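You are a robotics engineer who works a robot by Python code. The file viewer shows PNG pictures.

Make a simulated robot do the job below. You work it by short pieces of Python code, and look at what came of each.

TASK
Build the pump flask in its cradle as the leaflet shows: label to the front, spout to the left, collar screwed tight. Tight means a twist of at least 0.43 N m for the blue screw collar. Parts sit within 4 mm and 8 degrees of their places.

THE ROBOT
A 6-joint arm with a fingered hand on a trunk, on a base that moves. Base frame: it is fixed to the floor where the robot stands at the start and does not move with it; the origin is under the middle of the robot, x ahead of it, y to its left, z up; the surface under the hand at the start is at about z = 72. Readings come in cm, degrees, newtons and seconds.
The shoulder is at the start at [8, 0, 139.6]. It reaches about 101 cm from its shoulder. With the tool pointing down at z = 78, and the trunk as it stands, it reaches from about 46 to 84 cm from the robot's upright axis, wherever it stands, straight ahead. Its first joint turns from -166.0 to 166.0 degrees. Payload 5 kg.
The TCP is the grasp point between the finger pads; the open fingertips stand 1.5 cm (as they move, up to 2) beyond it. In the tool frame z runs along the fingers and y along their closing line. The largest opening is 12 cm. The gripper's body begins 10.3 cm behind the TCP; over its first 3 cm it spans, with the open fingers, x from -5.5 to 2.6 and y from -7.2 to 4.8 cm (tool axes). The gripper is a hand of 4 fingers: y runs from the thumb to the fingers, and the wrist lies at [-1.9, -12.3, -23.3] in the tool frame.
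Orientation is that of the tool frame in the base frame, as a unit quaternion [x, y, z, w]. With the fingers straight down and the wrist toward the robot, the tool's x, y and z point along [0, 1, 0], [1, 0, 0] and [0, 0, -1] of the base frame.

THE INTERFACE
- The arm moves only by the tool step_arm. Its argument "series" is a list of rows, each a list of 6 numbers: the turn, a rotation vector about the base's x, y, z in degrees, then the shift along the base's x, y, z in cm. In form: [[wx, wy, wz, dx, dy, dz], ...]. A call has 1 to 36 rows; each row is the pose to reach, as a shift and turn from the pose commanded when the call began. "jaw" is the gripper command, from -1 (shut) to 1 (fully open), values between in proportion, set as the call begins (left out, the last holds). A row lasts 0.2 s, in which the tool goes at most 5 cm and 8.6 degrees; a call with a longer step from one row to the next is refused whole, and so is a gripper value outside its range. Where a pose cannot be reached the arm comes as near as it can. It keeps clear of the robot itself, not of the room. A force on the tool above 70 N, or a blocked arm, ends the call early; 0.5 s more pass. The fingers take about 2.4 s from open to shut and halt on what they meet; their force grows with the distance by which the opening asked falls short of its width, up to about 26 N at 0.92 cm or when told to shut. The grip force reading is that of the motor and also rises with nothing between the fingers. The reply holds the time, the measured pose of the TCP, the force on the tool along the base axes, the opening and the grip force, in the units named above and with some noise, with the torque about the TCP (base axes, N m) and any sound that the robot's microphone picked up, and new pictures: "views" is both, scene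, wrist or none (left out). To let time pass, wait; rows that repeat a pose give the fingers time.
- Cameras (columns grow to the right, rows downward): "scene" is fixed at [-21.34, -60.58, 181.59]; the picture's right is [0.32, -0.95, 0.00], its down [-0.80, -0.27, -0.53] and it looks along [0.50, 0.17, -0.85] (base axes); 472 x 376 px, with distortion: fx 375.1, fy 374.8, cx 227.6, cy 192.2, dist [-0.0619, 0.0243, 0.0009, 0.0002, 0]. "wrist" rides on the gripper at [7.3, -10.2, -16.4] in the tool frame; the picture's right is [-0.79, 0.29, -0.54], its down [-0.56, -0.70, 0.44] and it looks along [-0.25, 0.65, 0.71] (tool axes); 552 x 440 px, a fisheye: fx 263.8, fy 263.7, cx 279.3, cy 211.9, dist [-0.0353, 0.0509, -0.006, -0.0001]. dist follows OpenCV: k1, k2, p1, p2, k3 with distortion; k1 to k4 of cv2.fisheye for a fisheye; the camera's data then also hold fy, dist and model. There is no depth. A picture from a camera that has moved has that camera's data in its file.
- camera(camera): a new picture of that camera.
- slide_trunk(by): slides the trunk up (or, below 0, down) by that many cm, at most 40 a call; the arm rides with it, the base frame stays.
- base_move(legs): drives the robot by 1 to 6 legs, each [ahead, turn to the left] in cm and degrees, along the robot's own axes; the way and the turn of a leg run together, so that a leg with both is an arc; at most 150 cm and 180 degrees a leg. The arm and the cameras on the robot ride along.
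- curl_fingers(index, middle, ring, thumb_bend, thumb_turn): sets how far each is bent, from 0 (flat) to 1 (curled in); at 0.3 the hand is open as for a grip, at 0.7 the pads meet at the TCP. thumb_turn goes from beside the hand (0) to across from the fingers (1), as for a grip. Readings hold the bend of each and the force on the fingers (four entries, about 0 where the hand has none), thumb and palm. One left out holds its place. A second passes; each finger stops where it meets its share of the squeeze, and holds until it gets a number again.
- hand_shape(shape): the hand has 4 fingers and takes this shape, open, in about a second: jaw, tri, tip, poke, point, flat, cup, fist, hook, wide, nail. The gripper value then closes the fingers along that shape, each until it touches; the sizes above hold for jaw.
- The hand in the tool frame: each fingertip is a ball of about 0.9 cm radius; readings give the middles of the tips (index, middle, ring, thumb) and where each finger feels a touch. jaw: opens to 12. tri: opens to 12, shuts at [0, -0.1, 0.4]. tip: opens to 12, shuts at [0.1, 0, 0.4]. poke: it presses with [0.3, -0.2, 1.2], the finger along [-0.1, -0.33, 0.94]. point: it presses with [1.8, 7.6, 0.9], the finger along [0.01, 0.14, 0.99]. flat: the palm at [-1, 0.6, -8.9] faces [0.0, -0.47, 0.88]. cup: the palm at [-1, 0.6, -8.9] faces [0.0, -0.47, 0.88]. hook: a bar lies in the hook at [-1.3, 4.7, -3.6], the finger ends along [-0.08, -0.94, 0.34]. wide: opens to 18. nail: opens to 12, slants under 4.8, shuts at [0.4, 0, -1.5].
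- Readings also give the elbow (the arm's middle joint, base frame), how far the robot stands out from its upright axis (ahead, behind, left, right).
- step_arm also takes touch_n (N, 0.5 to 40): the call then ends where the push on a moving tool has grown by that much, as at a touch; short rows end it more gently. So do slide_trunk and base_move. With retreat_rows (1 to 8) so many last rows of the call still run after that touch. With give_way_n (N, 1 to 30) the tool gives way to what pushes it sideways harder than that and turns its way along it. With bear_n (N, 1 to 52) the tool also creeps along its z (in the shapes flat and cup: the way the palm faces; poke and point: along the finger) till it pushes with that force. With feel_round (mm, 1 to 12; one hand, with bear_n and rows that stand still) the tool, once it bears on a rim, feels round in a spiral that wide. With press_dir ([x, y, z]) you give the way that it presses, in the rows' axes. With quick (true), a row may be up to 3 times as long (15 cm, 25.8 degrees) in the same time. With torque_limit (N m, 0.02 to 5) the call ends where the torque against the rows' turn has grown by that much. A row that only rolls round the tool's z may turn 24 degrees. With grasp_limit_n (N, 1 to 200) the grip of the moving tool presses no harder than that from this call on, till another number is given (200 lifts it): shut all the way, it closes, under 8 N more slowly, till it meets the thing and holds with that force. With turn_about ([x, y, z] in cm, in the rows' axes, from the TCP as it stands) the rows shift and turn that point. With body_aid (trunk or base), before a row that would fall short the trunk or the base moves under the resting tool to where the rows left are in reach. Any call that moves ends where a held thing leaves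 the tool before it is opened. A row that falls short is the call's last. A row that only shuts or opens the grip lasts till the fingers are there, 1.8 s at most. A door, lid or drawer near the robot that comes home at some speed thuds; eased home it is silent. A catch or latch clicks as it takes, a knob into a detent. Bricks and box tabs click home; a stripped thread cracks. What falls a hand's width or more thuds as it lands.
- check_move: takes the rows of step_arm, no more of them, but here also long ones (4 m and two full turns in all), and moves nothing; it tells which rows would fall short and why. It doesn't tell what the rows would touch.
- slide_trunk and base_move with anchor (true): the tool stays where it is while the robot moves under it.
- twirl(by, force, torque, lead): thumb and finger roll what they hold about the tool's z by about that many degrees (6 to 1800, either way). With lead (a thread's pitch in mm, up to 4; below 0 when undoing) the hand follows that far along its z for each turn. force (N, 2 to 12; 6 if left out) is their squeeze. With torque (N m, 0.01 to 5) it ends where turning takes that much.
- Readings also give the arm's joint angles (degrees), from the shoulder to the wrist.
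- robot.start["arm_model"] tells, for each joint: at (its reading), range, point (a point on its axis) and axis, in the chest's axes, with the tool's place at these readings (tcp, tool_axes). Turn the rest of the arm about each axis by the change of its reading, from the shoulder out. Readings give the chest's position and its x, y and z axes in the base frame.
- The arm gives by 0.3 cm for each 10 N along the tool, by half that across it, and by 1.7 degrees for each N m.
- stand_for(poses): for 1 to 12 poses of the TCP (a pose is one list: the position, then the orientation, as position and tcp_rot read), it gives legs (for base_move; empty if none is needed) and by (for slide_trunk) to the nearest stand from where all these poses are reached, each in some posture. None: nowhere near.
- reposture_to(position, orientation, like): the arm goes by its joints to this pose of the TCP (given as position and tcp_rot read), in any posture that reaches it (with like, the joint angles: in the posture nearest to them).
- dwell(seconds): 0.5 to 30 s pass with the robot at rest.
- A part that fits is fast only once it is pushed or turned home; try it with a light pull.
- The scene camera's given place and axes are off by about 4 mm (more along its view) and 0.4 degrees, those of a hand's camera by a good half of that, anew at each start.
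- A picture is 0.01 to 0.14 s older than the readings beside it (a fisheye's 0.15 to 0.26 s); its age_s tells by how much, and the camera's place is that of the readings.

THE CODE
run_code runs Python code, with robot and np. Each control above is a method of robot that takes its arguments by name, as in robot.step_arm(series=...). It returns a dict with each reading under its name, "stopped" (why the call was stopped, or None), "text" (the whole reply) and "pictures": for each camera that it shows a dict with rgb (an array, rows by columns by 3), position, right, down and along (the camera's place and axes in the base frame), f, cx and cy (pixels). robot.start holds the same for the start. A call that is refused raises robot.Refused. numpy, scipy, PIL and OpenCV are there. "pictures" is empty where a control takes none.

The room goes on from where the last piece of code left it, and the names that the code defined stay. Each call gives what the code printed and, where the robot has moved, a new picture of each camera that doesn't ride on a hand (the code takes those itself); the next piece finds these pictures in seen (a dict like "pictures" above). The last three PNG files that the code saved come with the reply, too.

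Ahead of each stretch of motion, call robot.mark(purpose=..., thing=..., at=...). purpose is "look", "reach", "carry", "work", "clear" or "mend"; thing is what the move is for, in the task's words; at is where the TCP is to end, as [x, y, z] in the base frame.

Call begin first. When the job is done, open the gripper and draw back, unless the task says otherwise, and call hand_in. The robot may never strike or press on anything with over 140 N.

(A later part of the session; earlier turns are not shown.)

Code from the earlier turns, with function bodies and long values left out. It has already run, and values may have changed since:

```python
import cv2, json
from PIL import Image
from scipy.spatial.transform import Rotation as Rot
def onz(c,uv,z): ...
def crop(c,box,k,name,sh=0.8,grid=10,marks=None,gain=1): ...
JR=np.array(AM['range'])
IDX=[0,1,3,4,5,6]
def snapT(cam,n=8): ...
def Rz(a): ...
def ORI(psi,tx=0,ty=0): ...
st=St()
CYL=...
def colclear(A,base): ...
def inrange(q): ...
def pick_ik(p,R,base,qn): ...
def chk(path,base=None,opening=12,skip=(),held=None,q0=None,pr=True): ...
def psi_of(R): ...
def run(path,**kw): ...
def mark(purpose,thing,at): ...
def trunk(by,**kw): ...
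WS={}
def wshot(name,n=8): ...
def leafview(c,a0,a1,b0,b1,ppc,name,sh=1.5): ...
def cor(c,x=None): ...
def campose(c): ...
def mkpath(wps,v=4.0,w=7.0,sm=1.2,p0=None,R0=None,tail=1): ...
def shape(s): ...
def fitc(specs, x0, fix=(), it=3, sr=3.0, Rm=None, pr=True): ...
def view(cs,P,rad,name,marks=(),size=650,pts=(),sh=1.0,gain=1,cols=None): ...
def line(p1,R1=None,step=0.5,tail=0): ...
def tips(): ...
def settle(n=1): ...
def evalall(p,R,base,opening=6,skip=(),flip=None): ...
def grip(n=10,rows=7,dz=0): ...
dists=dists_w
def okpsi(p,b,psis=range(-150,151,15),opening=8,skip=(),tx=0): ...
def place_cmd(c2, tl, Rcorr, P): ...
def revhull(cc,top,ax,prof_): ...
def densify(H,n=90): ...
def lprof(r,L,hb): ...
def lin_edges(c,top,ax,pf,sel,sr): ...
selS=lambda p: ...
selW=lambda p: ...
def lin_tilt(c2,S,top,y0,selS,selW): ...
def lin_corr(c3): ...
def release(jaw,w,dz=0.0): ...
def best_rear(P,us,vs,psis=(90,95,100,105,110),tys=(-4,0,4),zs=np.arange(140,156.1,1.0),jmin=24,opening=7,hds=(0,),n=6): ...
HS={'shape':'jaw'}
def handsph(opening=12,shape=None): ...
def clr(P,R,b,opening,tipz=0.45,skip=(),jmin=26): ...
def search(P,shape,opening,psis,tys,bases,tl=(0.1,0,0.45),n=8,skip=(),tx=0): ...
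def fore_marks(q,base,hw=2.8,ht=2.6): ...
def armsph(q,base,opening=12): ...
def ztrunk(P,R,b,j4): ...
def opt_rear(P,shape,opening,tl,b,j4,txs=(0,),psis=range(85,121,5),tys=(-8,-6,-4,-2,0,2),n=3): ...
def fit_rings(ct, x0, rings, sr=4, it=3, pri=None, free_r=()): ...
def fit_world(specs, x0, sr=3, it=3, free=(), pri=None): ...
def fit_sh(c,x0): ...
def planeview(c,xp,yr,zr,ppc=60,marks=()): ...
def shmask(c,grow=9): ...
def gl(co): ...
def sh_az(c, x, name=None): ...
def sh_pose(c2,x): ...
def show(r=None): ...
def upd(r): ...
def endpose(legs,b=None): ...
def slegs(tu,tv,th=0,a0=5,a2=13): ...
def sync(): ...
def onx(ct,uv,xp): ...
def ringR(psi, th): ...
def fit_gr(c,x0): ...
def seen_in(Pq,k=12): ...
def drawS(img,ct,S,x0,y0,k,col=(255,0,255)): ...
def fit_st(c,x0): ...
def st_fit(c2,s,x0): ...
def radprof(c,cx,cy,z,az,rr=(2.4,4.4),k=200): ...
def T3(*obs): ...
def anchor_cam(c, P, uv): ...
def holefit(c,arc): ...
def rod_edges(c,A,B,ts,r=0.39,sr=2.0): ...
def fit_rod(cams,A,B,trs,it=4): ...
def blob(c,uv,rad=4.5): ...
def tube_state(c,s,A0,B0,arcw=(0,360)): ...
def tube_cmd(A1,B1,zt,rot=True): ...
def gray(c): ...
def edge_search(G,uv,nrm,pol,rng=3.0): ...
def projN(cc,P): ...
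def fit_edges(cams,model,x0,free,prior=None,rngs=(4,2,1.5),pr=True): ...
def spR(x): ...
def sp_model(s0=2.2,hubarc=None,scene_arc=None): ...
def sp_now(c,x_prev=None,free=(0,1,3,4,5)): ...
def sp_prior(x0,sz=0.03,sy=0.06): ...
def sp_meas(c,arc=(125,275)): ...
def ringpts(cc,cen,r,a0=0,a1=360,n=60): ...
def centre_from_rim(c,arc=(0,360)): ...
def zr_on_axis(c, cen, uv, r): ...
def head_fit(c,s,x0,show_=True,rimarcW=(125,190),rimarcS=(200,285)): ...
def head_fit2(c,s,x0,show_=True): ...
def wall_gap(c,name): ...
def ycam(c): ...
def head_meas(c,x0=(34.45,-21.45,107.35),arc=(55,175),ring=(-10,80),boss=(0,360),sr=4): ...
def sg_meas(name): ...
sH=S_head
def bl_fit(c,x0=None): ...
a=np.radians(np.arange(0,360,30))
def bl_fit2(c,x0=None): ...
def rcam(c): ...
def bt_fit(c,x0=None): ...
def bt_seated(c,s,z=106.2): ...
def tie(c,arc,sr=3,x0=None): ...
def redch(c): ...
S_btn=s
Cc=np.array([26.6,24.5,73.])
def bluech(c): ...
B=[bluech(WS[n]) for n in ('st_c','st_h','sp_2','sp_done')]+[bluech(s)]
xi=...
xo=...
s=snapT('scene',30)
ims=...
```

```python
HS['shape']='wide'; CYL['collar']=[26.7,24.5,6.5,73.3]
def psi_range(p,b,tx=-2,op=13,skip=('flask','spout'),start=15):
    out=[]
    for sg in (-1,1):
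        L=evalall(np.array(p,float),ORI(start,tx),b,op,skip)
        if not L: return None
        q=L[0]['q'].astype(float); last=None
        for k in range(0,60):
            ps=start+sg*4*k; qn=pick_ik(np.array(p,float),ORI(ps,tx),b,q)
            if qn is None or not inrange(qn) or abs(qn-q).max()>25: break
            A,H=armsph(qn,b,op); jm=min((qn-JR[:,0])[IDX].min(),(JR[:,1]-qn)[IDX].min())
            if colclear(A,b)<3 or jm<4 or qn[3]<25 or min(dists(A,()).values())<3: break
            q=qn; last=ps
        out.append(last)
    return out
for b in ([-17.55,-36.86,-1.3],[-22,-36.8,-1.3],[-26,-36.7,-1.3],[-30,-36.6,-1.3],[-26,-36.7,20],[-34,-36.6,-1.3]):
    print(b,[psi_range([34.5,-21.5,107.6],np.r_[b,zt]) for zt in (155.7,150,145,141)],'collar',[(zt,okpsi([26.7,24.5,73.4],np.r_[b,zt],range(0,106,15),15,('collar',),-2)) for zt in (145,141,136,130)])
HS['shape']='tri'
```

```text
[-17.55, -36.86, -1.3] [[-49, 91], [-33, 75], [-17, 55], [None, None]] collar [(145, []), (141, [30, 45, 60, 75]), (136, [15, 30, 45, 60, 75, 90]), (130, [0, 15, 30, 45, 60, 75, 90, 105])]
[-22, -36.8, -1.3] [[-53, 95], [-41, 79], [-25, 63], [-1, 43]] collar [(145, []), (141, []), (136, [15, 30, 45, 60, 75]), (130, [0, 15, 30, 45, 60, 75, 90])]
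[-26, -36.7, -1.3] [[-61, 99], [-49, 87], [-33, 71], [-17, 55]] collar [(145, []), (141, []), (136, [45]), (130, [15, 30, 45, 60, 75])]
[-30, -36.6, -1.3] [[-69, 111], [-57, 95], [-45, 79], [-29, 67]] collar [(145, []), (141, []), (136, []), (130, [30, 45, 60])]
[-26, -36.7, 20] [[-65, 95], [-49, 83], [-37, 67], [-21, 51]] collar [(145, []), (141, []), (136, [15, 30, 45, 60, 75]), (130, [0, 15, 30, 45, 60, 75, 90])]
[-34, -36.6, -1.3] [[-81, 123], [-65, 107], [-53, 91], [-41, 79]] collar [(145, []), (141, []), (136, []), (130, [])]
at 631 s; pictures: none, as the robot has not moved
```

```python
Rc5=ORI(55,-2)
path=mkpath([(np.array([32,-2,112.]),ORI(30,-1),4),(np.array([27.5,20,101.]),ORI(52,-2),4),(np.array([26.7,24.3,93.]),Rc5,3)],v=4,tail=0)
o=chk(path,opening=9)
b=st.base.copy(); b[3]=140; HS['shape']='wide'
print(evalall(np.array([26.7,24.3,82]),Rc5,b,17.5,('collar',))[:1],evalall(np.array([26.7,24.5,73.4]),Rc5,b,15,('collar',))[:1]); HS['shape']='tri'
if not o['bad']:
    mark('reach','collar',[26.7,24.5,73.5])
    run(path)
    shape('wide'); HS['shape']='wide'
    trunk(-11)
    run(mkpath([(np.array([26.7,24.45,77.0]),Rc5,1.5)],v=1.5,tail=3),jaw=0.66)
    c=wshot('co_0',10); T=tips()
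    xi,Ei=fitc([(bluech(c),'e+',(30,240))],[26.7,24.5,73.2,4.37],fix=(2,),sr=7)
    xo,Eo=fitc([(bluech(c),'e-',(40,130))],[xi[0],xi[1],73.2,6.42],fix=(0,1,2),sr=4)
    view([c],np.array([26.7,24.5,73]),9,'v.png',size=850,pts=[(c,Ei[0][1]),(c,Eo[0][1])],gain=1.2)
```

```text
rows 17 bad [] col 6.8 maxdq 6.7 qend [-60.  30.   0.  63.  -3. -54.   4.] 
   [(('hand', 'flask'), (4.1, 1)), (('hand', 'spout'), (12.0, 2)), (('arm', 'flask'), (15.9, 4)), (('hand', 'bracket'), (16.4, 0)), (('hand', 'collar'), (18.2, 16))]
[{'q': array([-60.,  30.,   0.,  63.,  -3., -54.,   4.]), 'arm': 16.7, 'ak': 'flask', 'hand': 15.9, 'hk': 'bottles', 'col': 6.9, 'jm': 61}] [{'q': array([-60.,  35.,   0.,  40.,  -4., -36.,   6.]), 'arm': 15.7, 'ak': 'flask', 'hand': 16.9, 'hk': 'bottles', 'col': 7.0, 'jm': 38}]
t634.4 p [26.69 24.39 93.14] psi 54.4 z [0.021, 0.021, -1.0] F [ 0.56 -0.76 -0.2 ] M [-0.01 -0.01  0.03] w 9.02 g 0.1 ff [0.0, 0.0, 0.1, 0.0, 0.1, 0.0] stop: None | []
t635.3 p [26.69 24.36 93.13] psi 54.4 z [0.022, 0.023, -1.0] F [ 0.35  0.22 -0.7 ] M [ 0.02 -0.04  0.01] w 17.81 g 0.0 ff [0.0, 0.1, 0.0, 0.0, 0.0, 0.0] stop: None | []
[[0.81, 9.74, -1.77], [-1.47, 9.57, -1.6], [-3.84, 9.11, -1.81], [0.0, -9.89, -1.72]] [0.15, 0.18, 0.18, 0.0, 1.0]
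t637.2 p [26.73 24.36 82.15] psi 54.4 z [0.022, 0.023, -1.0] F [0.7  0.44 0.2 ] M [ 0.    0.02 -0.03] w 17.89 g 0.2 ff [0.0, 0.0, 0.0, 0.0, 0.0, 0.1] stop: None | []
[-17.53 -36.9   -1.3  140.2 ]
t639.4 p [26.51 24.26 77.  ] psi 55.3 z [0.022, 0.029, -0.999] F [-0.41  0.29  0.1 ] M [ 0.01 -0.02  0.03] w 15.0 g 0.1 ff [0.1, 0.0, 0.0, 0.1, 0.0, 0.1] stop: None | []
tips tool [[0.79, 8.34, -0.57], [-1.44, 8.38, -0.41], [-3.62, 8.37, -0.96], [0.0, -8.4, -0.81]]
tips world [[30.59, 31.56, 77.84], [32.45, 30.32, 77.69], [34.22, 29.06, 78.24], [21.7, 17.35, 77.47]]
circle [26.7, 24.625, 73.2, 4.396] [(53, 0.13)]
circle [26.7, 24.625, 73.2, 6.414] [(23, 0.14)]
at 639 s; pictures: scene, v.png
```

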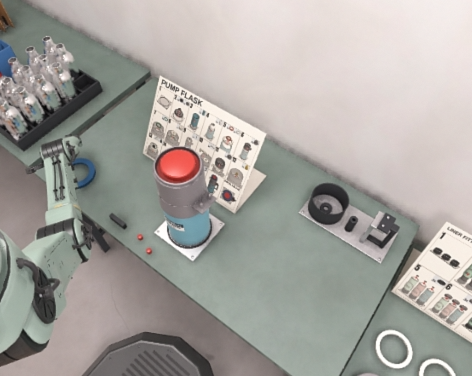

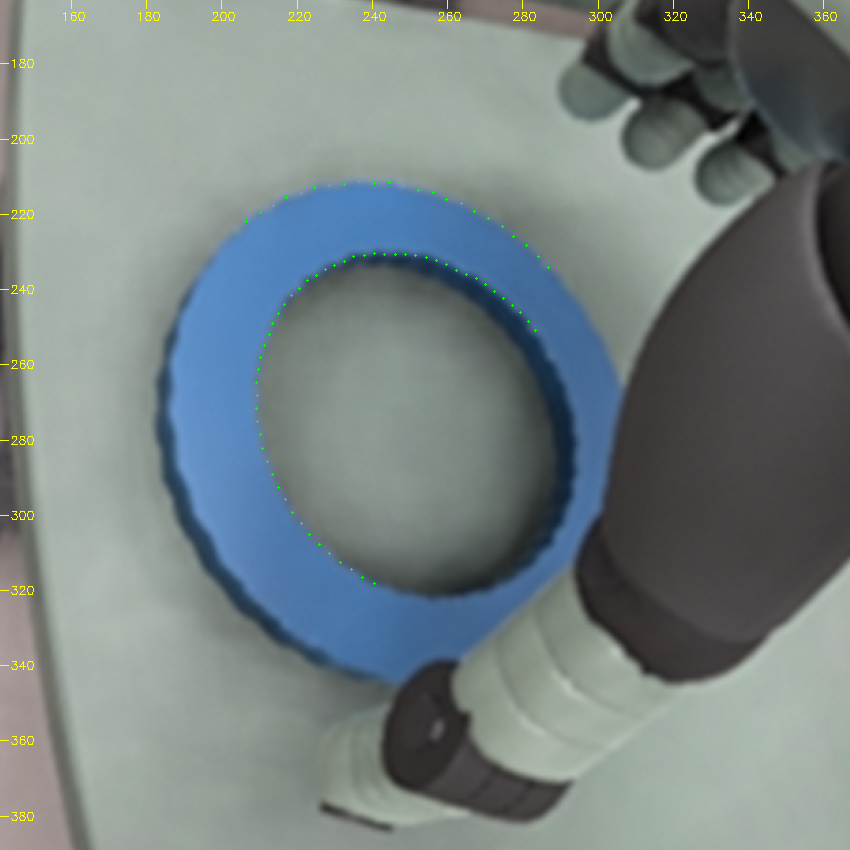

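```python
pc_,Rc_=campose(cor(c)); d=np.array([26.70,24.63,73.2])-(pc_+Rc_@np.array([-0.35,-0.02,0.25])); print(d)
p0=st.cp.copy()
path=[(p0+[d[0]*0.6,d[1]*0.6,-0.8],st.cR),(p0+[d[0],d[1],-1.6],st.cR)]+[(p0+[d[0],d[1],-z],st.cR) for z in (2.1,2.6,3.0,3.3,3.5,3.65,3.8,3.95,4.1,4.25,4.4)]
r=run(path,touch_n=2.5,jaw=0.53); T=tips(); print(st.r.get('touch'))
c=wshot('co_1',10); pc_,Rc_=campose(cor(c))
xi,Ei=fitc([(bluech(c),'e+',(40,230))],[26.7,24.6,73.2,4.39],fix=(2,3),sr=5); print((Rc_.T@(xi[:3]-pc_)).round(2))
view([c],np.array([26.7,24.5,73]),9,'v.png',size=850,pts=[(c,Ei[0][1])],gain=1.2)
```

```text
[ 0.01  0.65 -3.62]
t642.9 p [26.59 25.   72.83] psi 55.4 z [0.016, 0.028, -0.999] F [-0.29 -0.73  1.2 ] M [-0.09  0.    0.  ] w 13.73 g 0.0 ff [0.0, 0.0, 0.0, 0.1, 1.1, 0.0] stop: stopped in row 13: the force on the tool changed by as much as was asked; the commanded pose now lies on the row's line, as far along as the tool got | []
tips tool [[0.81, 7.83, -0.14], [-1.4, 7.82, 0.03], [-3.62, 7.81, -0.55], [-0.05, -7.86, -0.35]]
tips world [[30.38, 31.96, 73.24], [32.19, 30.7, 73.07], [34.0, 29.41, 73.65], [22.16, 18.57, 72.93]]
[None, None, None, [-0.01, -7.87, 0.6]]
circle [26.853, 24.654, 73.2, 4.39] [(48, 0.19)]
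[-0.49 -0.12 -0.22]
at 643 s; pictures: scene, v.png
```

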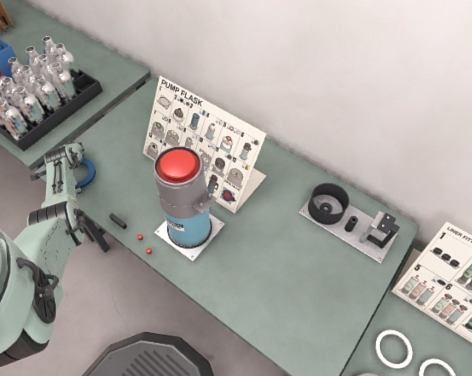

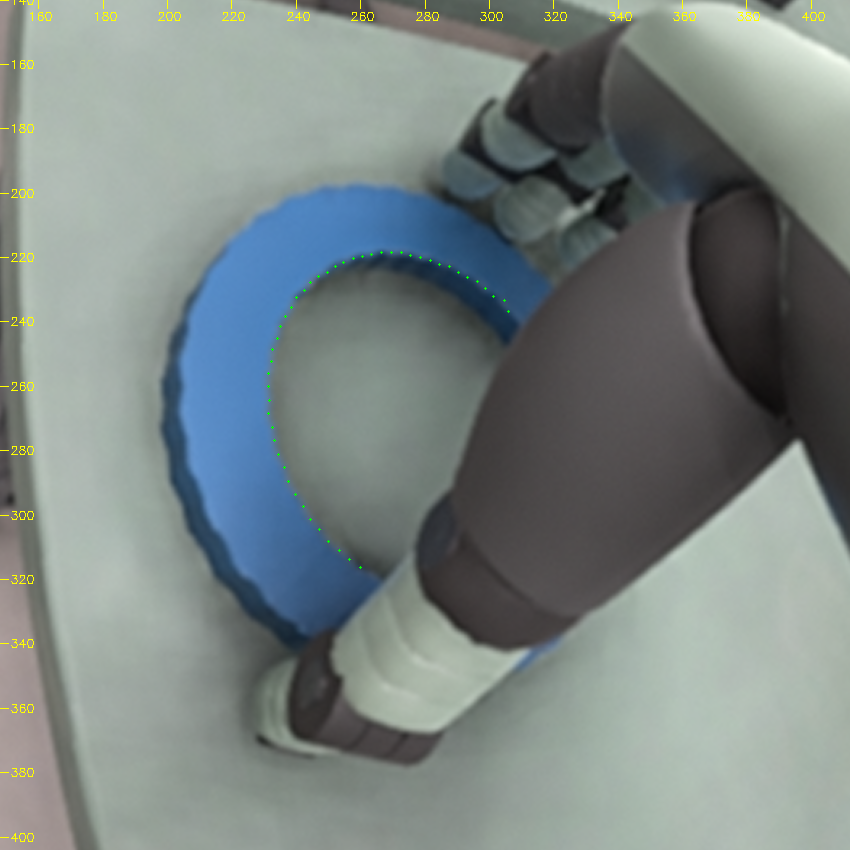

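```python
grip(9,rows=6,dz=0.3)
c=wshot('co_2',10); pc_,Rc_=campose(cor(c))
xi,Ei=fitc([(bluech(c),'e+',(40,230))],[26.8,24.6,73.2,4.39],fix=(2,3),sr=5); co_t=Rc_.T@(xi[:3]-pc_); print(co_t.round(2))
def co_fit(c,x0=None,zs=0.15):
    pc_,Rc_=campose(cor(c)); x0=np.r_[pc_+Rc_@co_t,0,0] if x0 is None else x0; a=psi_of(Rc_)-55; cb=bluech(c)
    return fit_world([(cb,0,4.39,'e+',(a+45,a+225)),(cb,0,6.41,'e-',(a+75,a+130)),(c,0,6.41,'e-',(a+155,a+215))],x0,sr=3.5,pri=lambda x:[(x[2]-x0[2])/zs])
co_fit(c)
mark('carry','collar',[34.7,-21.3,108.3])
run(line(st.cp+np.array([0,0,1.5]),step=0.25,tail=3)); T=tips(); print(st.r.get('touch'),st.r.get('mean force'))
c=wshot('co_3',10); o=co_fit(c)
ims=[crop(cor(WS[n]),(190,185,330,350),4.7,None,sh=1.0,grid=10,gain=1.2) for n in ('co_2','co_3')]
Image.fromarray(np.hstack(ims)).save('v.png')
```

```text
t644.5 p [26.49 25.14 73.3 ] psi 55.4 z [0.016, 0.028, -0.999] F [-0.88  1.08  3.9 ] M [-0.08  0.1   0.01] w 12.02 g 9.1 ff [7.0, 2.8, 0.1, 0.1, 10.1, 0.0] stop: None | []
tips tool [[0.82, 6.83, 0.31], [-1.52, 6.93, 0.47], [-3.62, 6.55, -0.01], [0.05, -7.34, 0.11]]
tips world [[29.73, 31.29, 73.23], [31.72, 30.05, 73.07], [33.22, 28.53, 73.53], [22.31, 19.2, 72.96]]
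touch [[0.6, 6.06, 0.2], [-1.51, 6.15, 0.45], None, [0.03, -6.41, -0.18]] meanF [-0.35, 0.14, 1.79]
circle [27.036, 24.989, 73.2, 4.39] [(48, 0.25)]
[-0.57  0.16  0.26]
fit [27.06 24.99 73.24  0.39 -1.06] [] normal [-0.019, -0.007, 1.0] [(60, 0.14), (19, 0.14), (20, 0.39)]
t646.3 p [26.59 25.12 74.7 ] psi 55.3 z [0.02, 0.029, -0.999] F [-0.57  0.13  0.6 ] M [ 0.01  0.   -0.04] w 11.89 g 9.0 ff [7.2, 3.0, 0.1, 0.0, 10.0, 0.1] stop: None | []
tips tool [[0.78, 6.79, 0.39], [-1.39, 6.93, 0.37], [-3.45, 6.39, -0.05], [0.05, -7.34, 0.11]]
tips world [[29.82, 31.2, 74.49], [31.69, 30.08, 74.52], [33.06, 28.45, 74.92], [22.38, 19.16, 74.26]]
[[0.56, 6.13, 0.31], [-1.38, 6.28, 0.39], None, [-0.02, -6.47, -0.08]] [-0.29, 0.04, -0.38]
fit [27.05 24.81 74.37 -1.49 -3.68] [] normal [-0.064, 0.026, 0.998] [(56, 0.14), (19, 0.26), (20, 0.31)]
at 646 s; pictures: scene, v.png
```

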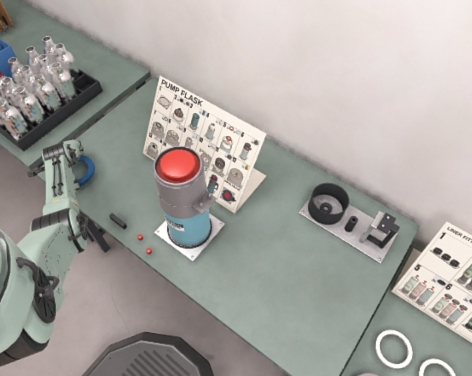

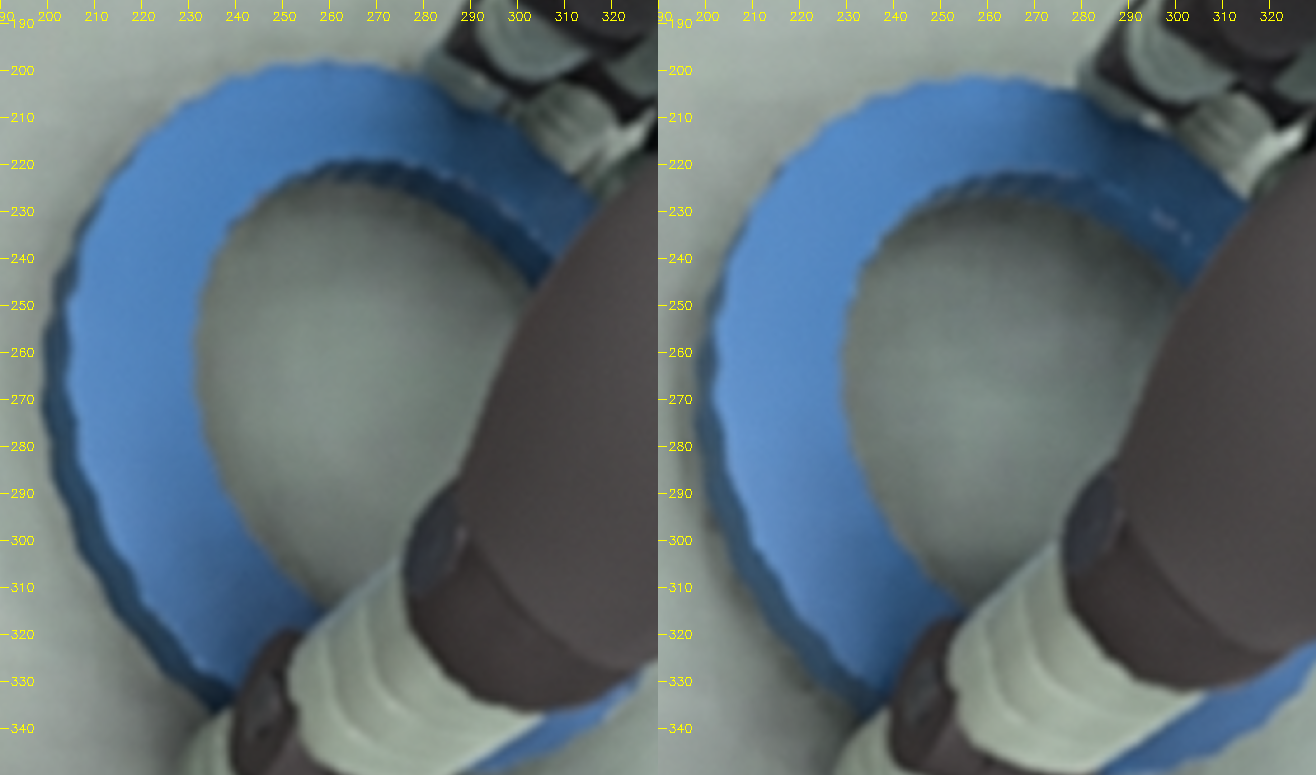

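```python
run(line(st.cp+np.array([0,0,0.8]),step=0.25,tail=4)); T=tips(); print(st.r.get('touch'),st.r.get('mean force'))
c=wshot('co_4',10); o=co_fit(c,np.r_[o[0][:2],o[0][2]+0.8,o[0][3:5]],zs=0.3)
ims=[crop(cor(WS[n]),(190,185,330,350),4.7,None,sh=1.0,grid=10,gain=1.2) for n in ('co_3','co_4')]
Image.fromarray(np.hstack(ims)).save('v.png')
for box in ((200,225,240,300),(225,195,280,235)):
    a_=np.float32(gray(bluech(WS['co_3']))[box[1]:box[3],box[0]:box[2]]); b_=np.float32(gray(bluech(WS['co_4']))[box[1]:box[3],box[0]:box[2]])
    print(cv2.findTransformECC(a_,b_,np.eye(2,3,dtype=np.float32),cv2.MOTION_TRANSLATION)[1][:,2])
```

```text
t648.0 p [26.54 24.98 75.37] psi 55.3 z [0.02, 0.029, -0.999] F [ 0.34 -0.41 -0.8 ] M [ 0.01 -0.01  0.  ] w 11.84 g 9.0 ff [7.3, 2.8, 0.1, 0.0, 9.9, 0.1] stop: None | []
tips tool [[0.78, 6.79, 0.39], [-1.39, 6.93, 0.37], [-3.45, 6.39, -0.05], [-0.1, -7.34, 0.07]]
tips world [[29.79, 31.06, 75.26], [31.66, 29.93, 75.29], [33.03, 28.3, 75.69], [22.47, 18.94, 75.07]]
[[0.64, 6.12, 0.25], [-1.4, 6.19, 0.43], None, [-0.07, -6.48, 0.0]] [0.0, 0.31, -0.19]
fit [27.1  24.66 75.09 -1.14 -3.51] [] normal [-0.061, 0.02, 0.998] [(53, 0.13), (19, 0.15), (20, 0.23)]
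[0.1  0.65]
[0.31 0.68]
at 648 s; pictures: scene, v.png
```

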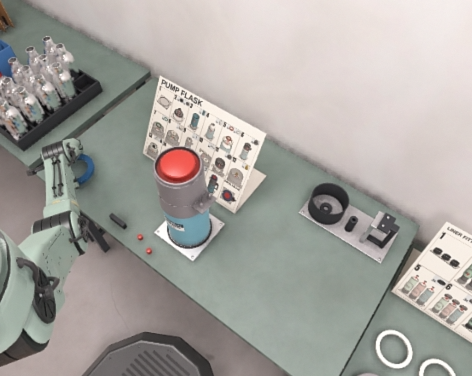

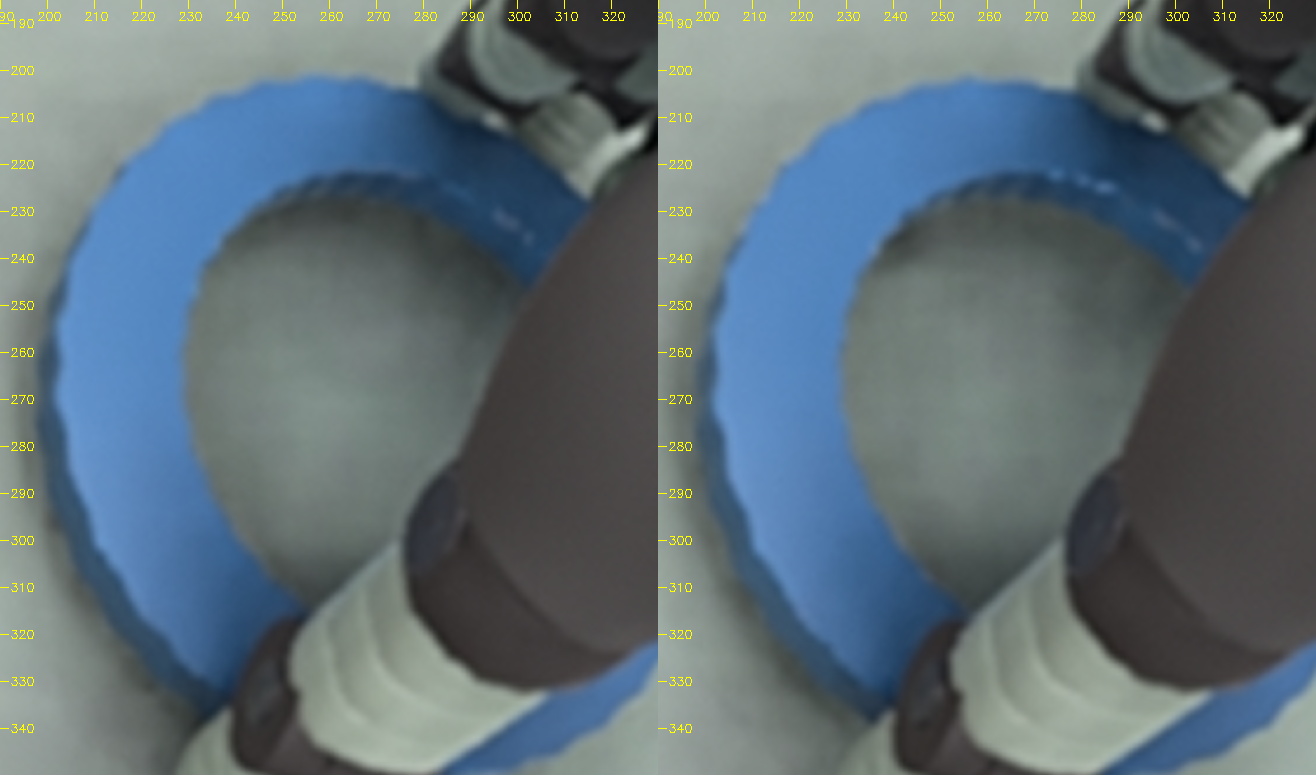

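```python
settle(4); show(); print(st.r.get('touch'))
c=wshot('co_5',10); o=co_fit(c,o[0][:5],zs=0.3)
for box in ((200,225,240,300),(225,195,280,235),(296,330,330,352)):
    a_=np.float32(gray(bluech(WS['co_4']))[box[1]:box[3],box[0]:box[2]]); b_=np.float32(gray(bluech(WS['co_5']))[box[1]:box[3],box[0]:box[2]])
    print(cv2.findTransformECC(a_,b_,np.eye(2,3,dtype=np.float32),cv2.MOTION_TRANSLATION)[1][:,2])
```

```text
t650.0 p [26.55 24.99 75.36] psi 55.3 z [0.02, 0.029, -0.999] F [ 0.25 -0.44 -0.9 ] M [ 0.02 -0.05  0.  ] w 11.87 g 8.6 ff [7.3, 2.6, 0.0, 0.0, 9.9, 0.1] stop: None | []
[[0.51, 6.08, 0.27], [-1.47, 6.07, 0.38], None, [-0.02, -6.49, -0.03]]
fit [27.1  24.7  75.05 -1.46 -3.8 ] [] normal [-0.066, 0.025, 0.997] [(53, 0.24), (19, 0.15), (20, 0.25)]
[-0.34 -0.24]
[-0.36  0.07]
[-0.3   1.59]
at 650 s; pictures: scene
```

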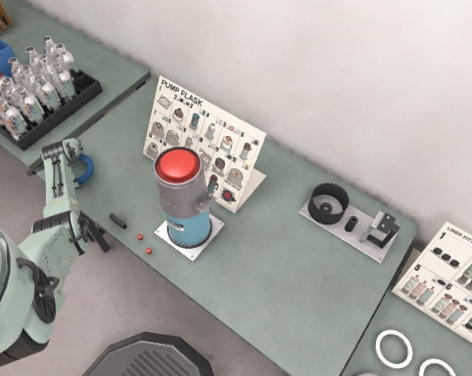

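```python
settle(4); show(); print(st.r.get('touch'))
c=wshot('co_6',10); o=co_fit(c,o[0][:5],zs=0.3)
for box in ((200,225,240,300),(225,195,280,235),(296,330,330,352)):
    a_=np.float32(gray(bluech(WS['co_5']))[box[1]:box[3],box[0]:box[2]]); b_=np.float32(gray(bluech(WS['co_6']))[box[1]:box[3],box[0]:box[2]])
    print(cv2.findTransformECC(a_,b_,np.eye(2,3,dtype=np.float32),cv2.MOTION_TRANSLATION)[1][:,2])
```

```text
t652.0 p [26.55 24.99 75.36] psi 55.3 z [0.02, 0.029, -0.999] F [ 0.06 -0.19  0.  ] M [-0.03  0.01 -0.01] w 11.87 g 8.7 ff [7.3, 2.4, 0.0, 0.0, 9.2, 0.0] stop: None | []
[[0.4, 5.97, 0.33], [-1.3, 6.17, 0.45], None, [-0.01, -6.44, -0.06]]
fit [27.1  24.66 75.03 -0.41 -3.06] [] normal [-0.053, 0.007, 0.999] [(51, 0.13), (19, 0.23), (20, 0.25)]
[0.29 0.3 ]
[ 0.11 -0.03]
[-1.85 -0.18]
at 652 s; pictures: scene
```

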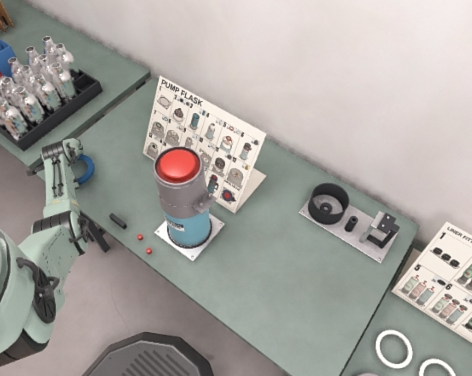

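```python
trunk(15.4); print(st.r.get('touch'))
c=wshot('co_7',8); pc_,Rc_=campose(cor(c))
xg=np.r_[o[0][:2],o[0][2]+15.4,o[0][3:5]]; o=co_fit(c,xg,zs=0.3)
co_t=Rc_.T@(o[0][:3]-pc_); co_n=Rc_.T@o[1][:,2]; print(co_t.round(2),co_n.round(3))
nrm=o[1][:,2]*0.9+np.array([0,0,0.1]); nrm/=np.linalg.norm(nrm); Rl=Rot.align_vectors([[0,0,1.]],[nrm])[0].as_matrix()
Re=Rz(82-55.3)@Rl@st.cR
pe=np.array([34.5,-21.42,110.6])-(Rz(82-55.3)@Rl@Rc_)@co_t+(st.cp-pc_); print(pe)
held=[[co_t[0]+5.8*np.cos(t),co_t[1]+5.8*np.sin(t),0.9,0.7] for t in a]
path=mkpath([(np.array([27,21,100.]),Rz(3)@st.cR,2.5),(np.array([29.5,6,111.]),Rz(12)@Rl@st.cR,3),(np.array([33,-12,112.5]),Rz(23)@Rl@st.cR,2.5),(pe+[-0.2,1.2,1.2],Re,1.5),(pe,Re,0.7)],v=3,tail=3)
oo=chk(path,opening=12.2,held=held,skip=('collar',)); print(oo['Q'][:,5].min())
```

```text
t654.5 p [26.53 25.02 90.77] psi 55.3 z [0.02, 0.029, -0.999] F [ 0.03  0.22 -0.9 ] M [-0.01 -0.01 -0.03] w 11.91 g 8.8 ff [7.0, 1.9, 0.0, 0.0, 9.0, 0.0] stop: None | []
[-17.58 -36.8   -1.3  155.32]
[[0.59, 6.0, 0.39], [-1.4, 6.05, 0.51], None, [0.06, -6.51, -0.1]]
fit [27.12 24.79 90.22 -0.09 -2.33] [] normal [-0.041, 0.002, 0.999] [(49, 0.24), (19, 0.15), (20, 0.31)]
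[-0.63  0.1   0.68] [ 0.03  0.01 -1.  ]
[ 33.88 -21.47 111.17]
rows 33 bad [] col 6.9 maxdq 6.5 qend [  -5.   16.    0.  111.   41. -113.  -57.] 
   [(('held', 'flask'), (1.0, 29)), (('hand', 'flask'), (1.5, 29)), (('held', 'spout'), (9.1, 29)), (('hand', 'spout'), (9.3, 32)), (('held', 'bracket'), (10.5, 32))]
-113.11668549234196
at 654 s; pictures: scene
```

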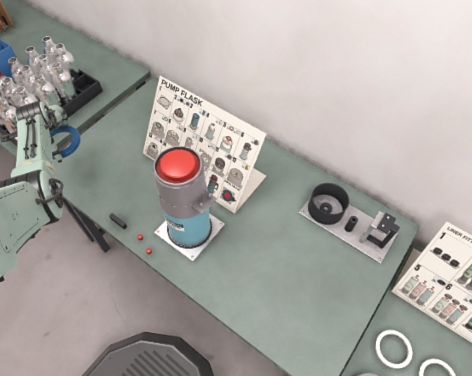

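```python
for box in ((200,225,240,300),(225,195,280,235)):
    a_=np.float32(gray(bluech(WS['co_6']))[box[1]:box[3],box[0]:box[2]]); b_=np.float32(gray(bluech(WS['co_7']))[box[1]:box[3],box[0]:box[2]])
    print(cv2.findTransformECC(a_,b_,np.eye(2,3,dtype=np.float32),cv2.MOTION_TRANSLATION)[1][:,2])
ims=[crop(cor(WS[n]),(190,185,340,360),4.5,None,sh=1.0,grid=10,gain=1.2) for n in ('co_6','co_7')]
Image.fromarray(np.hstack(ims)).save('v.png')
Re=Rz(75-55.3)@Rl@st.cR
pe=np.array([34.5,-21.42,110.2])-(Rz(75-55.3)@Rl@Rc_)@co_t+(st.cp-pc_); print(pe)
path=mkpath([(np.array([27,21,100.]),Rz(2)@st.cR,3),(np.array([29.5,6,111.]),Rz(9)@Rl@st.cR,3.3),(np.array([33,-12,112.2]),Rz(16)@Rl@st.cR,3),(pe+[-0.2,1.2,1.0],Re,1.5),(pe,Re,0.7)],v=3,tail=3)
oo=chk(path,opening=12.2,held=held,skip=('collar',)); print(oo['Q'][:,5].min())
```

```text
[-0.66 -0.01]
[-1.    0.23]
[ 33.88 -21.39 110.77]
rows 30 bad [] col 6.8 maxdq 7.5 qend [  -5.   13.    0.  113.   39. -109.  -52.] 
   [(('held', 'flask'), (0.6, 26)), (('hand', 'flask'), (1.1, 26)), (('held', 'spout'), (8.8, 29)), (('hand', 'spout'), (8.9, 26)), (('held', 'bracket'), (10.1, 29))]
-109.51475717969343
at 654 s; pictures: v.png
```

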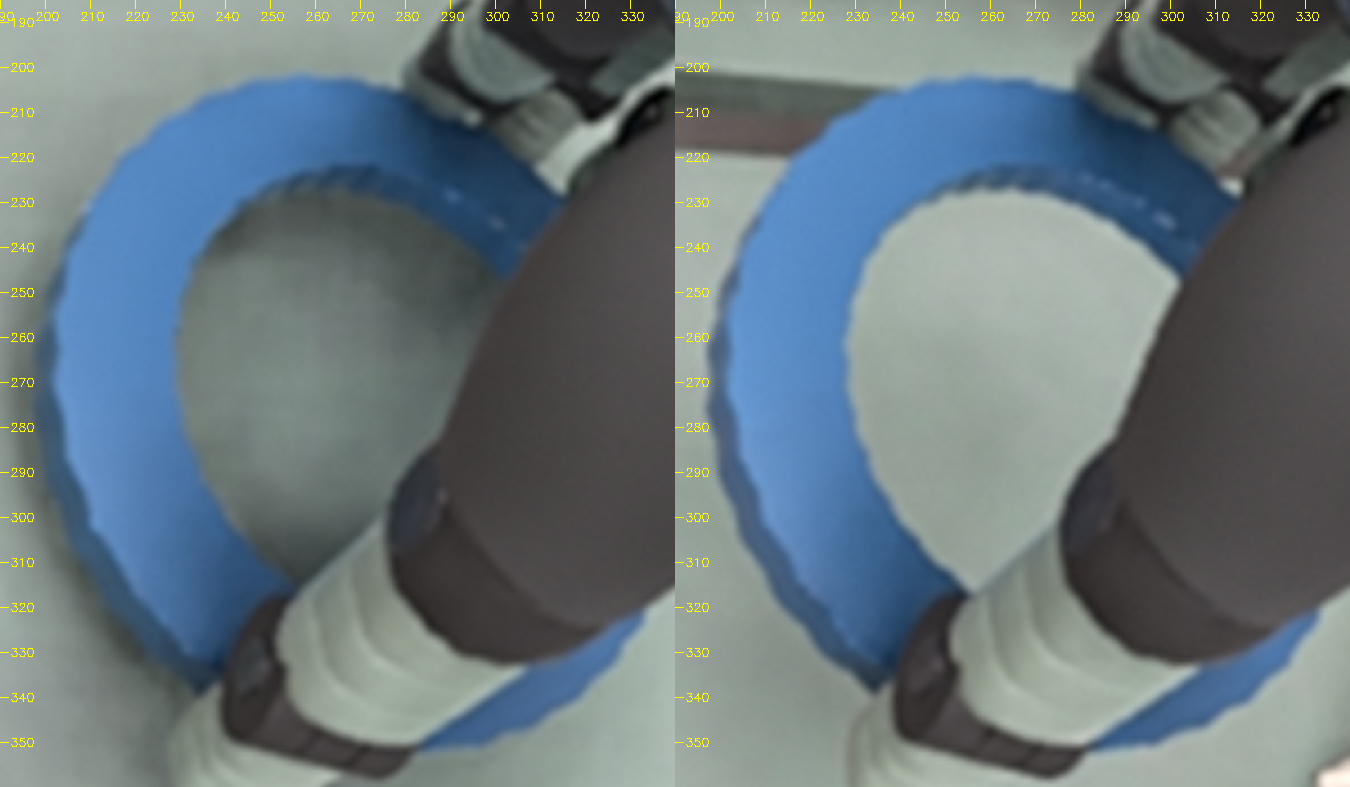

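```python
run(path); print(st.r.get('touch'))
c=wshot('co_8',10); s=snapT('scene',16)
pc_,Rc_=campose(cor(c)); o=co_fit(c,np.r_[pc_+Rc_@co_t,0,0],zs=0.3)
view([c,s],np.array([34.5,-21.5,109]),9,'v.png',size=780,pts=[(c,e) for _,e in o[3]],gain=1.1)
```

```text
>>> 657.5 ['heard: thud']
t657.5 p [ 30.2    3.23 110.93] psi 65.2 z [-0.018, 0.035, -0.999] F [-0.09  0.92 -0.5 ] M [-0.03  0.    0.  ] w 10.74 g 0.1 ff [0.0, 0.0, 0.0, 0.0, 0.0, 0.1] stop: stopped in row 14: the held thing left the tool; the commanded pose is now the measured one | ['heard: thud']
None
fit [ 30.06   3.5  110.42  -4.89   2.64] [] normal [0.046, 0.085, 0.995] [(1, 0.04), (8, 0.12), (2, 0.28)]
at 658 s; pictures: scene, v.png
```

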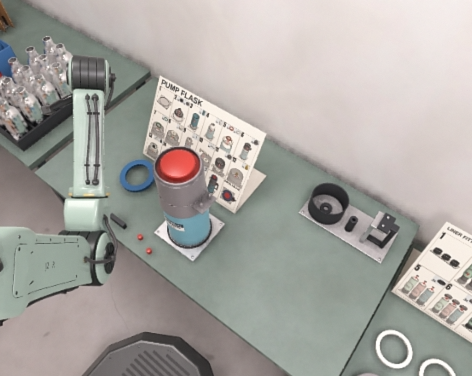

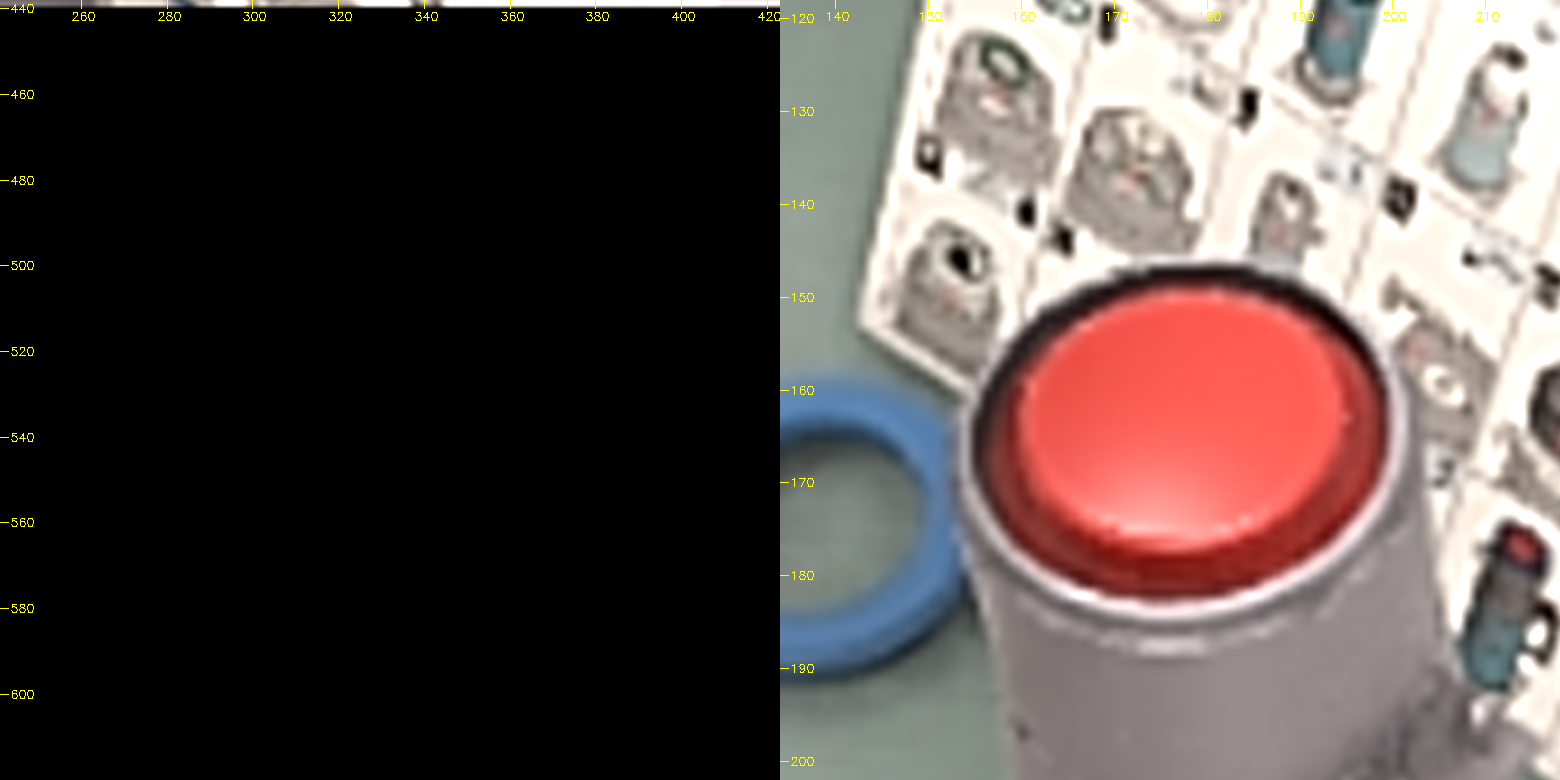

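```python
Pc=onz(cor(s),(138.5,174.5),73.2); print(Pc)
view([c,s],Pc,9,'v.png',size=780,gain=1.2)
d=np.abs(s['rgb'].astype(int)-S_btn['rgb'].astype(int)).max(2)
Image.fromarray(cv2.resize(np.hstack([s['rgb'].astype(np.uint8),np.dstack([np.clip(d*3,0,255).astype(np.uint8)]*3)]),None,fx=1.6,fy=1.6)).save('v2.png')
```

```text
[39.42  6.08 73.2 ]
at 658 s; pictures: v.png, v2.png
```

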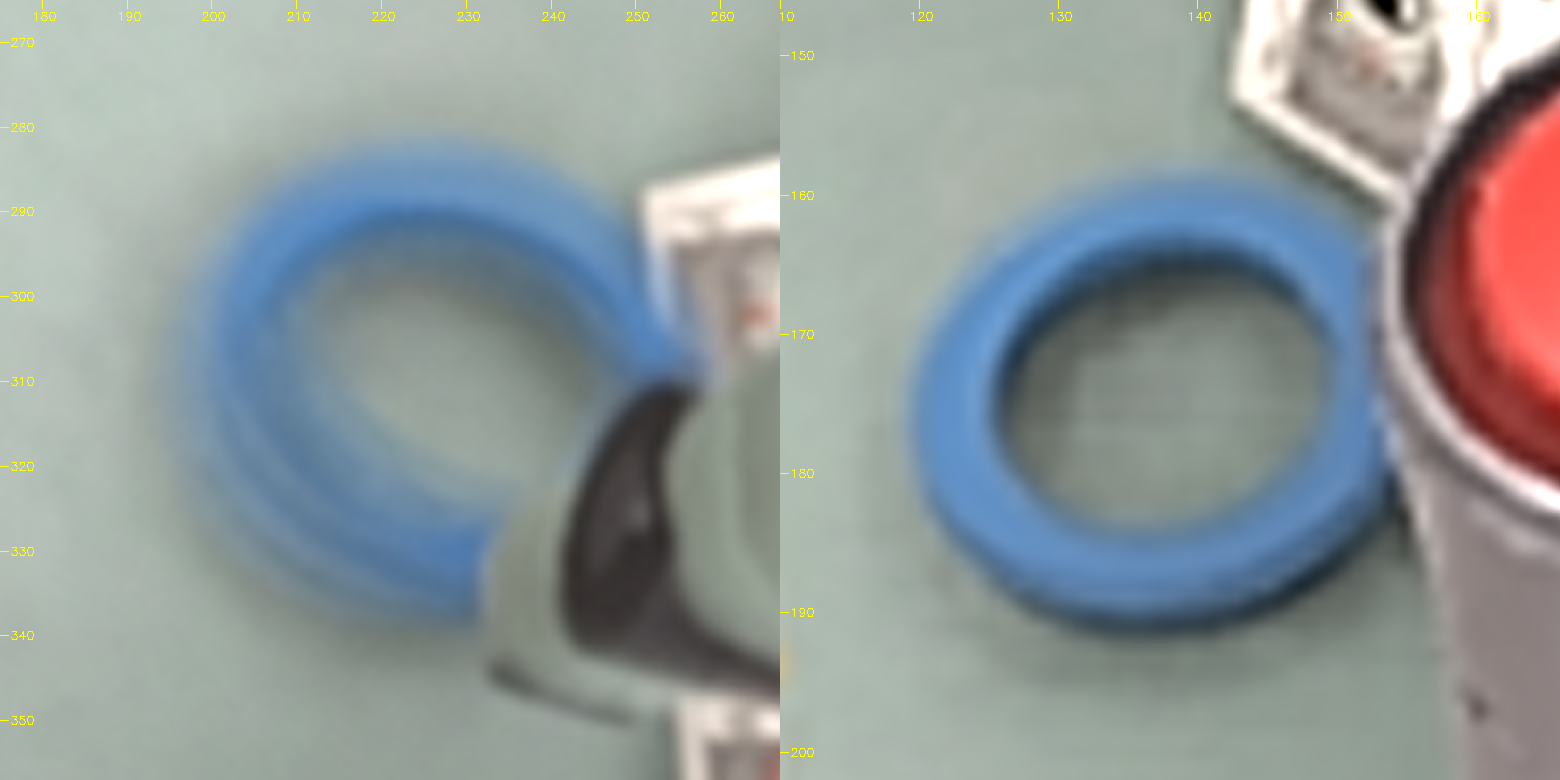

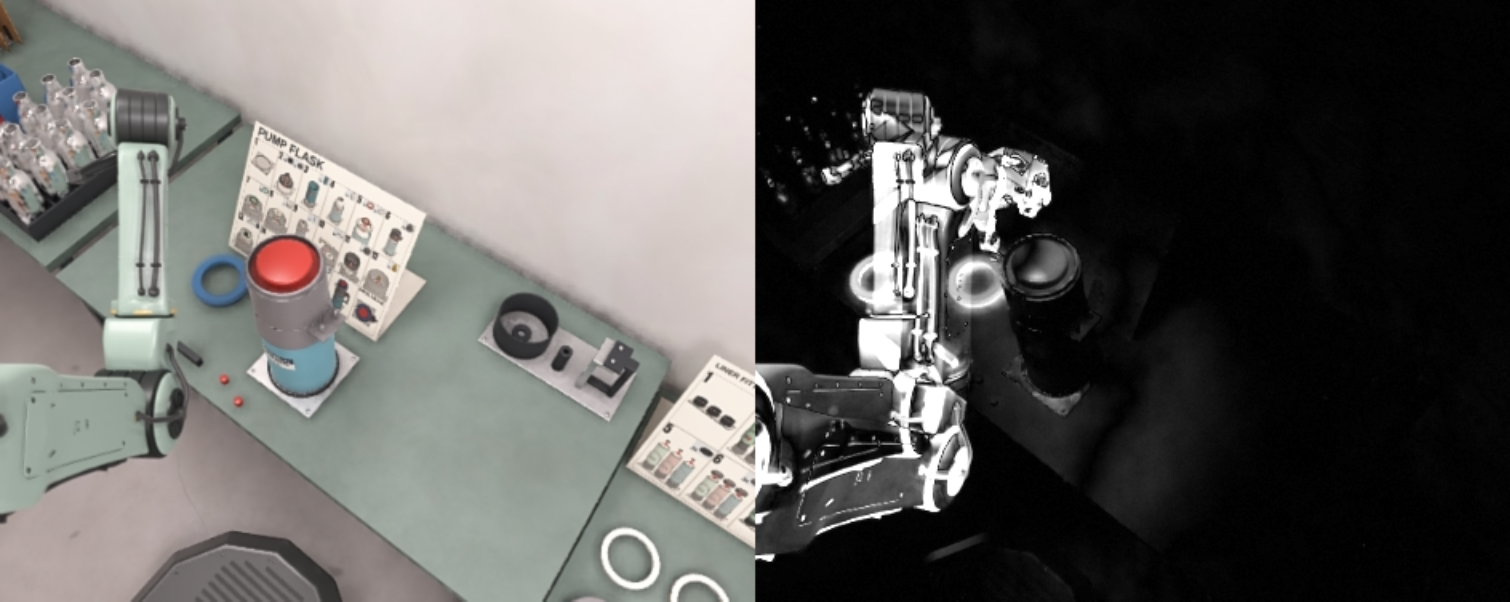

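```python
settle(2)
c=wshot('co_9',12); s=snapT('scene',16)
xs_,_=fitc([(bluech(s),'e+',(0,360))],[39.4,6.0,73.2,4.39],fix=(2,3),sr=5); Pc=xs_[:3]
xw,_=fitc([(bluech(c),'e+',(0,270))],[*Pc,4.39],fix=(2,3),sr=5)
view([c,s],Pc,9,'v.png',size=780,gain=1.2)
```

```text
circle [38.942, 6.002, 73.2, 4.39] [(90, 0.41)]
circle [38.747, 5.981, 73.2, 4.39] [(68, 0.23)]
at 662 s; pictures: scene, v.png
```

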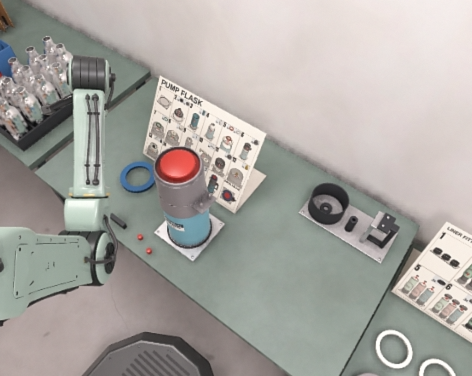

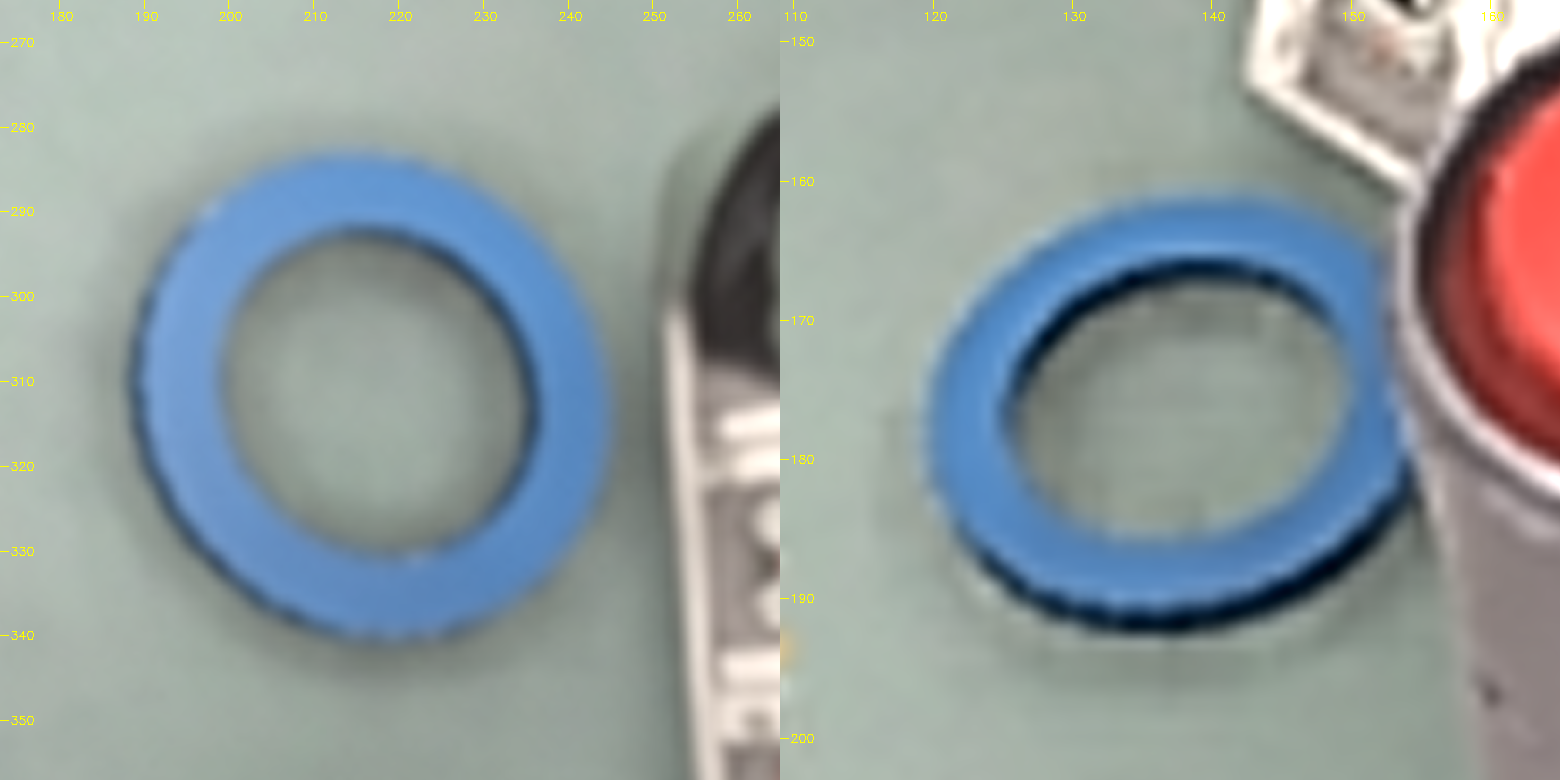

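```python
CYL['collar']=[38.85,6.0,6.5,73.3]; HS['shape']='nail'
def secp(cen,ps,z): return np.r_[np.array(cen[:2])-5.4*np.array([np.cos(np.radians(ps)),np.sin(np.radians(ps))]),z]
for zt in (155.3,150,147,145):
    b=st.base.copy(); b[3]=zt
    print(zt,[(ps,[ (e['q'][3],e['arm'],e['hand'],e['hk']) for e in evalall(secp([38.85,6.0],ps,71.6),ORI(ps),b,3.5,('collar',))[:1]]) for ps in (25,35,45,55)])
for zt in (155.3,150,147):
    b=st.base.copy(); b[3]=zt
    print(zt,[(ps,[ (e['q'][5],e['jm'],e['col']) for e in evalall(secp([34.5,-21.45],ps,110),ORI(ps),b,2,('flask','spout'))[:1]]) for ps in (25,35,45,55,65,75)])
HS['shape']='wide'
```

```text
155.3 [(25, []), (35, []), (45, []), (55, [])]
150 [(25, [(np.float64(41.0), 7.9, 7.7, 'leaflet')]), (35, [(np.float64(43.0), 4.7, 6.1, 'spout')]), (45, [(np.float64(41.0), 1.7, 3.9, 'spout')]), (55, [(np.float64(37.0), -1.0, 2.0, 'spout')])]
147 [(25, [(np.float64(53.0), 7.8, 7.7, 'leaflet')]), (35, [(np.float64(54.0), 4.7, 6.1, 'spout')]), (45, [(np.float64(53.0), 1.7, 3.9, 'spout')]), (55, [(np.float64(50.0), -1.2, 2.0, 'spout')])]
145 [(25, [(np.float64(59.0), 7.8, 7.7, 'leaflet')]), (35, [(np.float64(60.0), 4.7, 6.1, 'spout')]), (45, [(np.float64(59.0), 1.7, 3.9, 'spout')]), (55, [(np.float64(56.0), -1.2, 2.0, 'spout')])]
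155.3 [(25, [(np.float64(-94.0), 13, 5.8)]), (35, [(np.float64(-96.0), 15, 5.9)]), (45, [(np.float64(-99.0), 16, 6.1)]), (55, [(np.float64(-103.0), 12, 6.4)]), (65, [(np.float64(-108.0), 7, 6.6)]), (75, [(np.float64(-112.0), 3, 6.9)])]
150 [(25, [(np.float64(-104.0), 8, 6.2)]), (35, [(np.float64(-106.0), 9, 6.3)]), (45, [(np.float64(-109.0), 6, 6.5)]), (55, [(np.float64(-112.0), 3, 6.7)]), (65, []), (75, [])]
147 [(25, [(np.float64(-111.0), 4, 6.4)]), (35, [(np.float64(-112.0), 3, 6.6)]), (45, [(np.float64(-114.0), 1, 6.7)]), (55, []), (65, []), (75, [])]
at 662 s; pictures: none, as the robot has not moved
```

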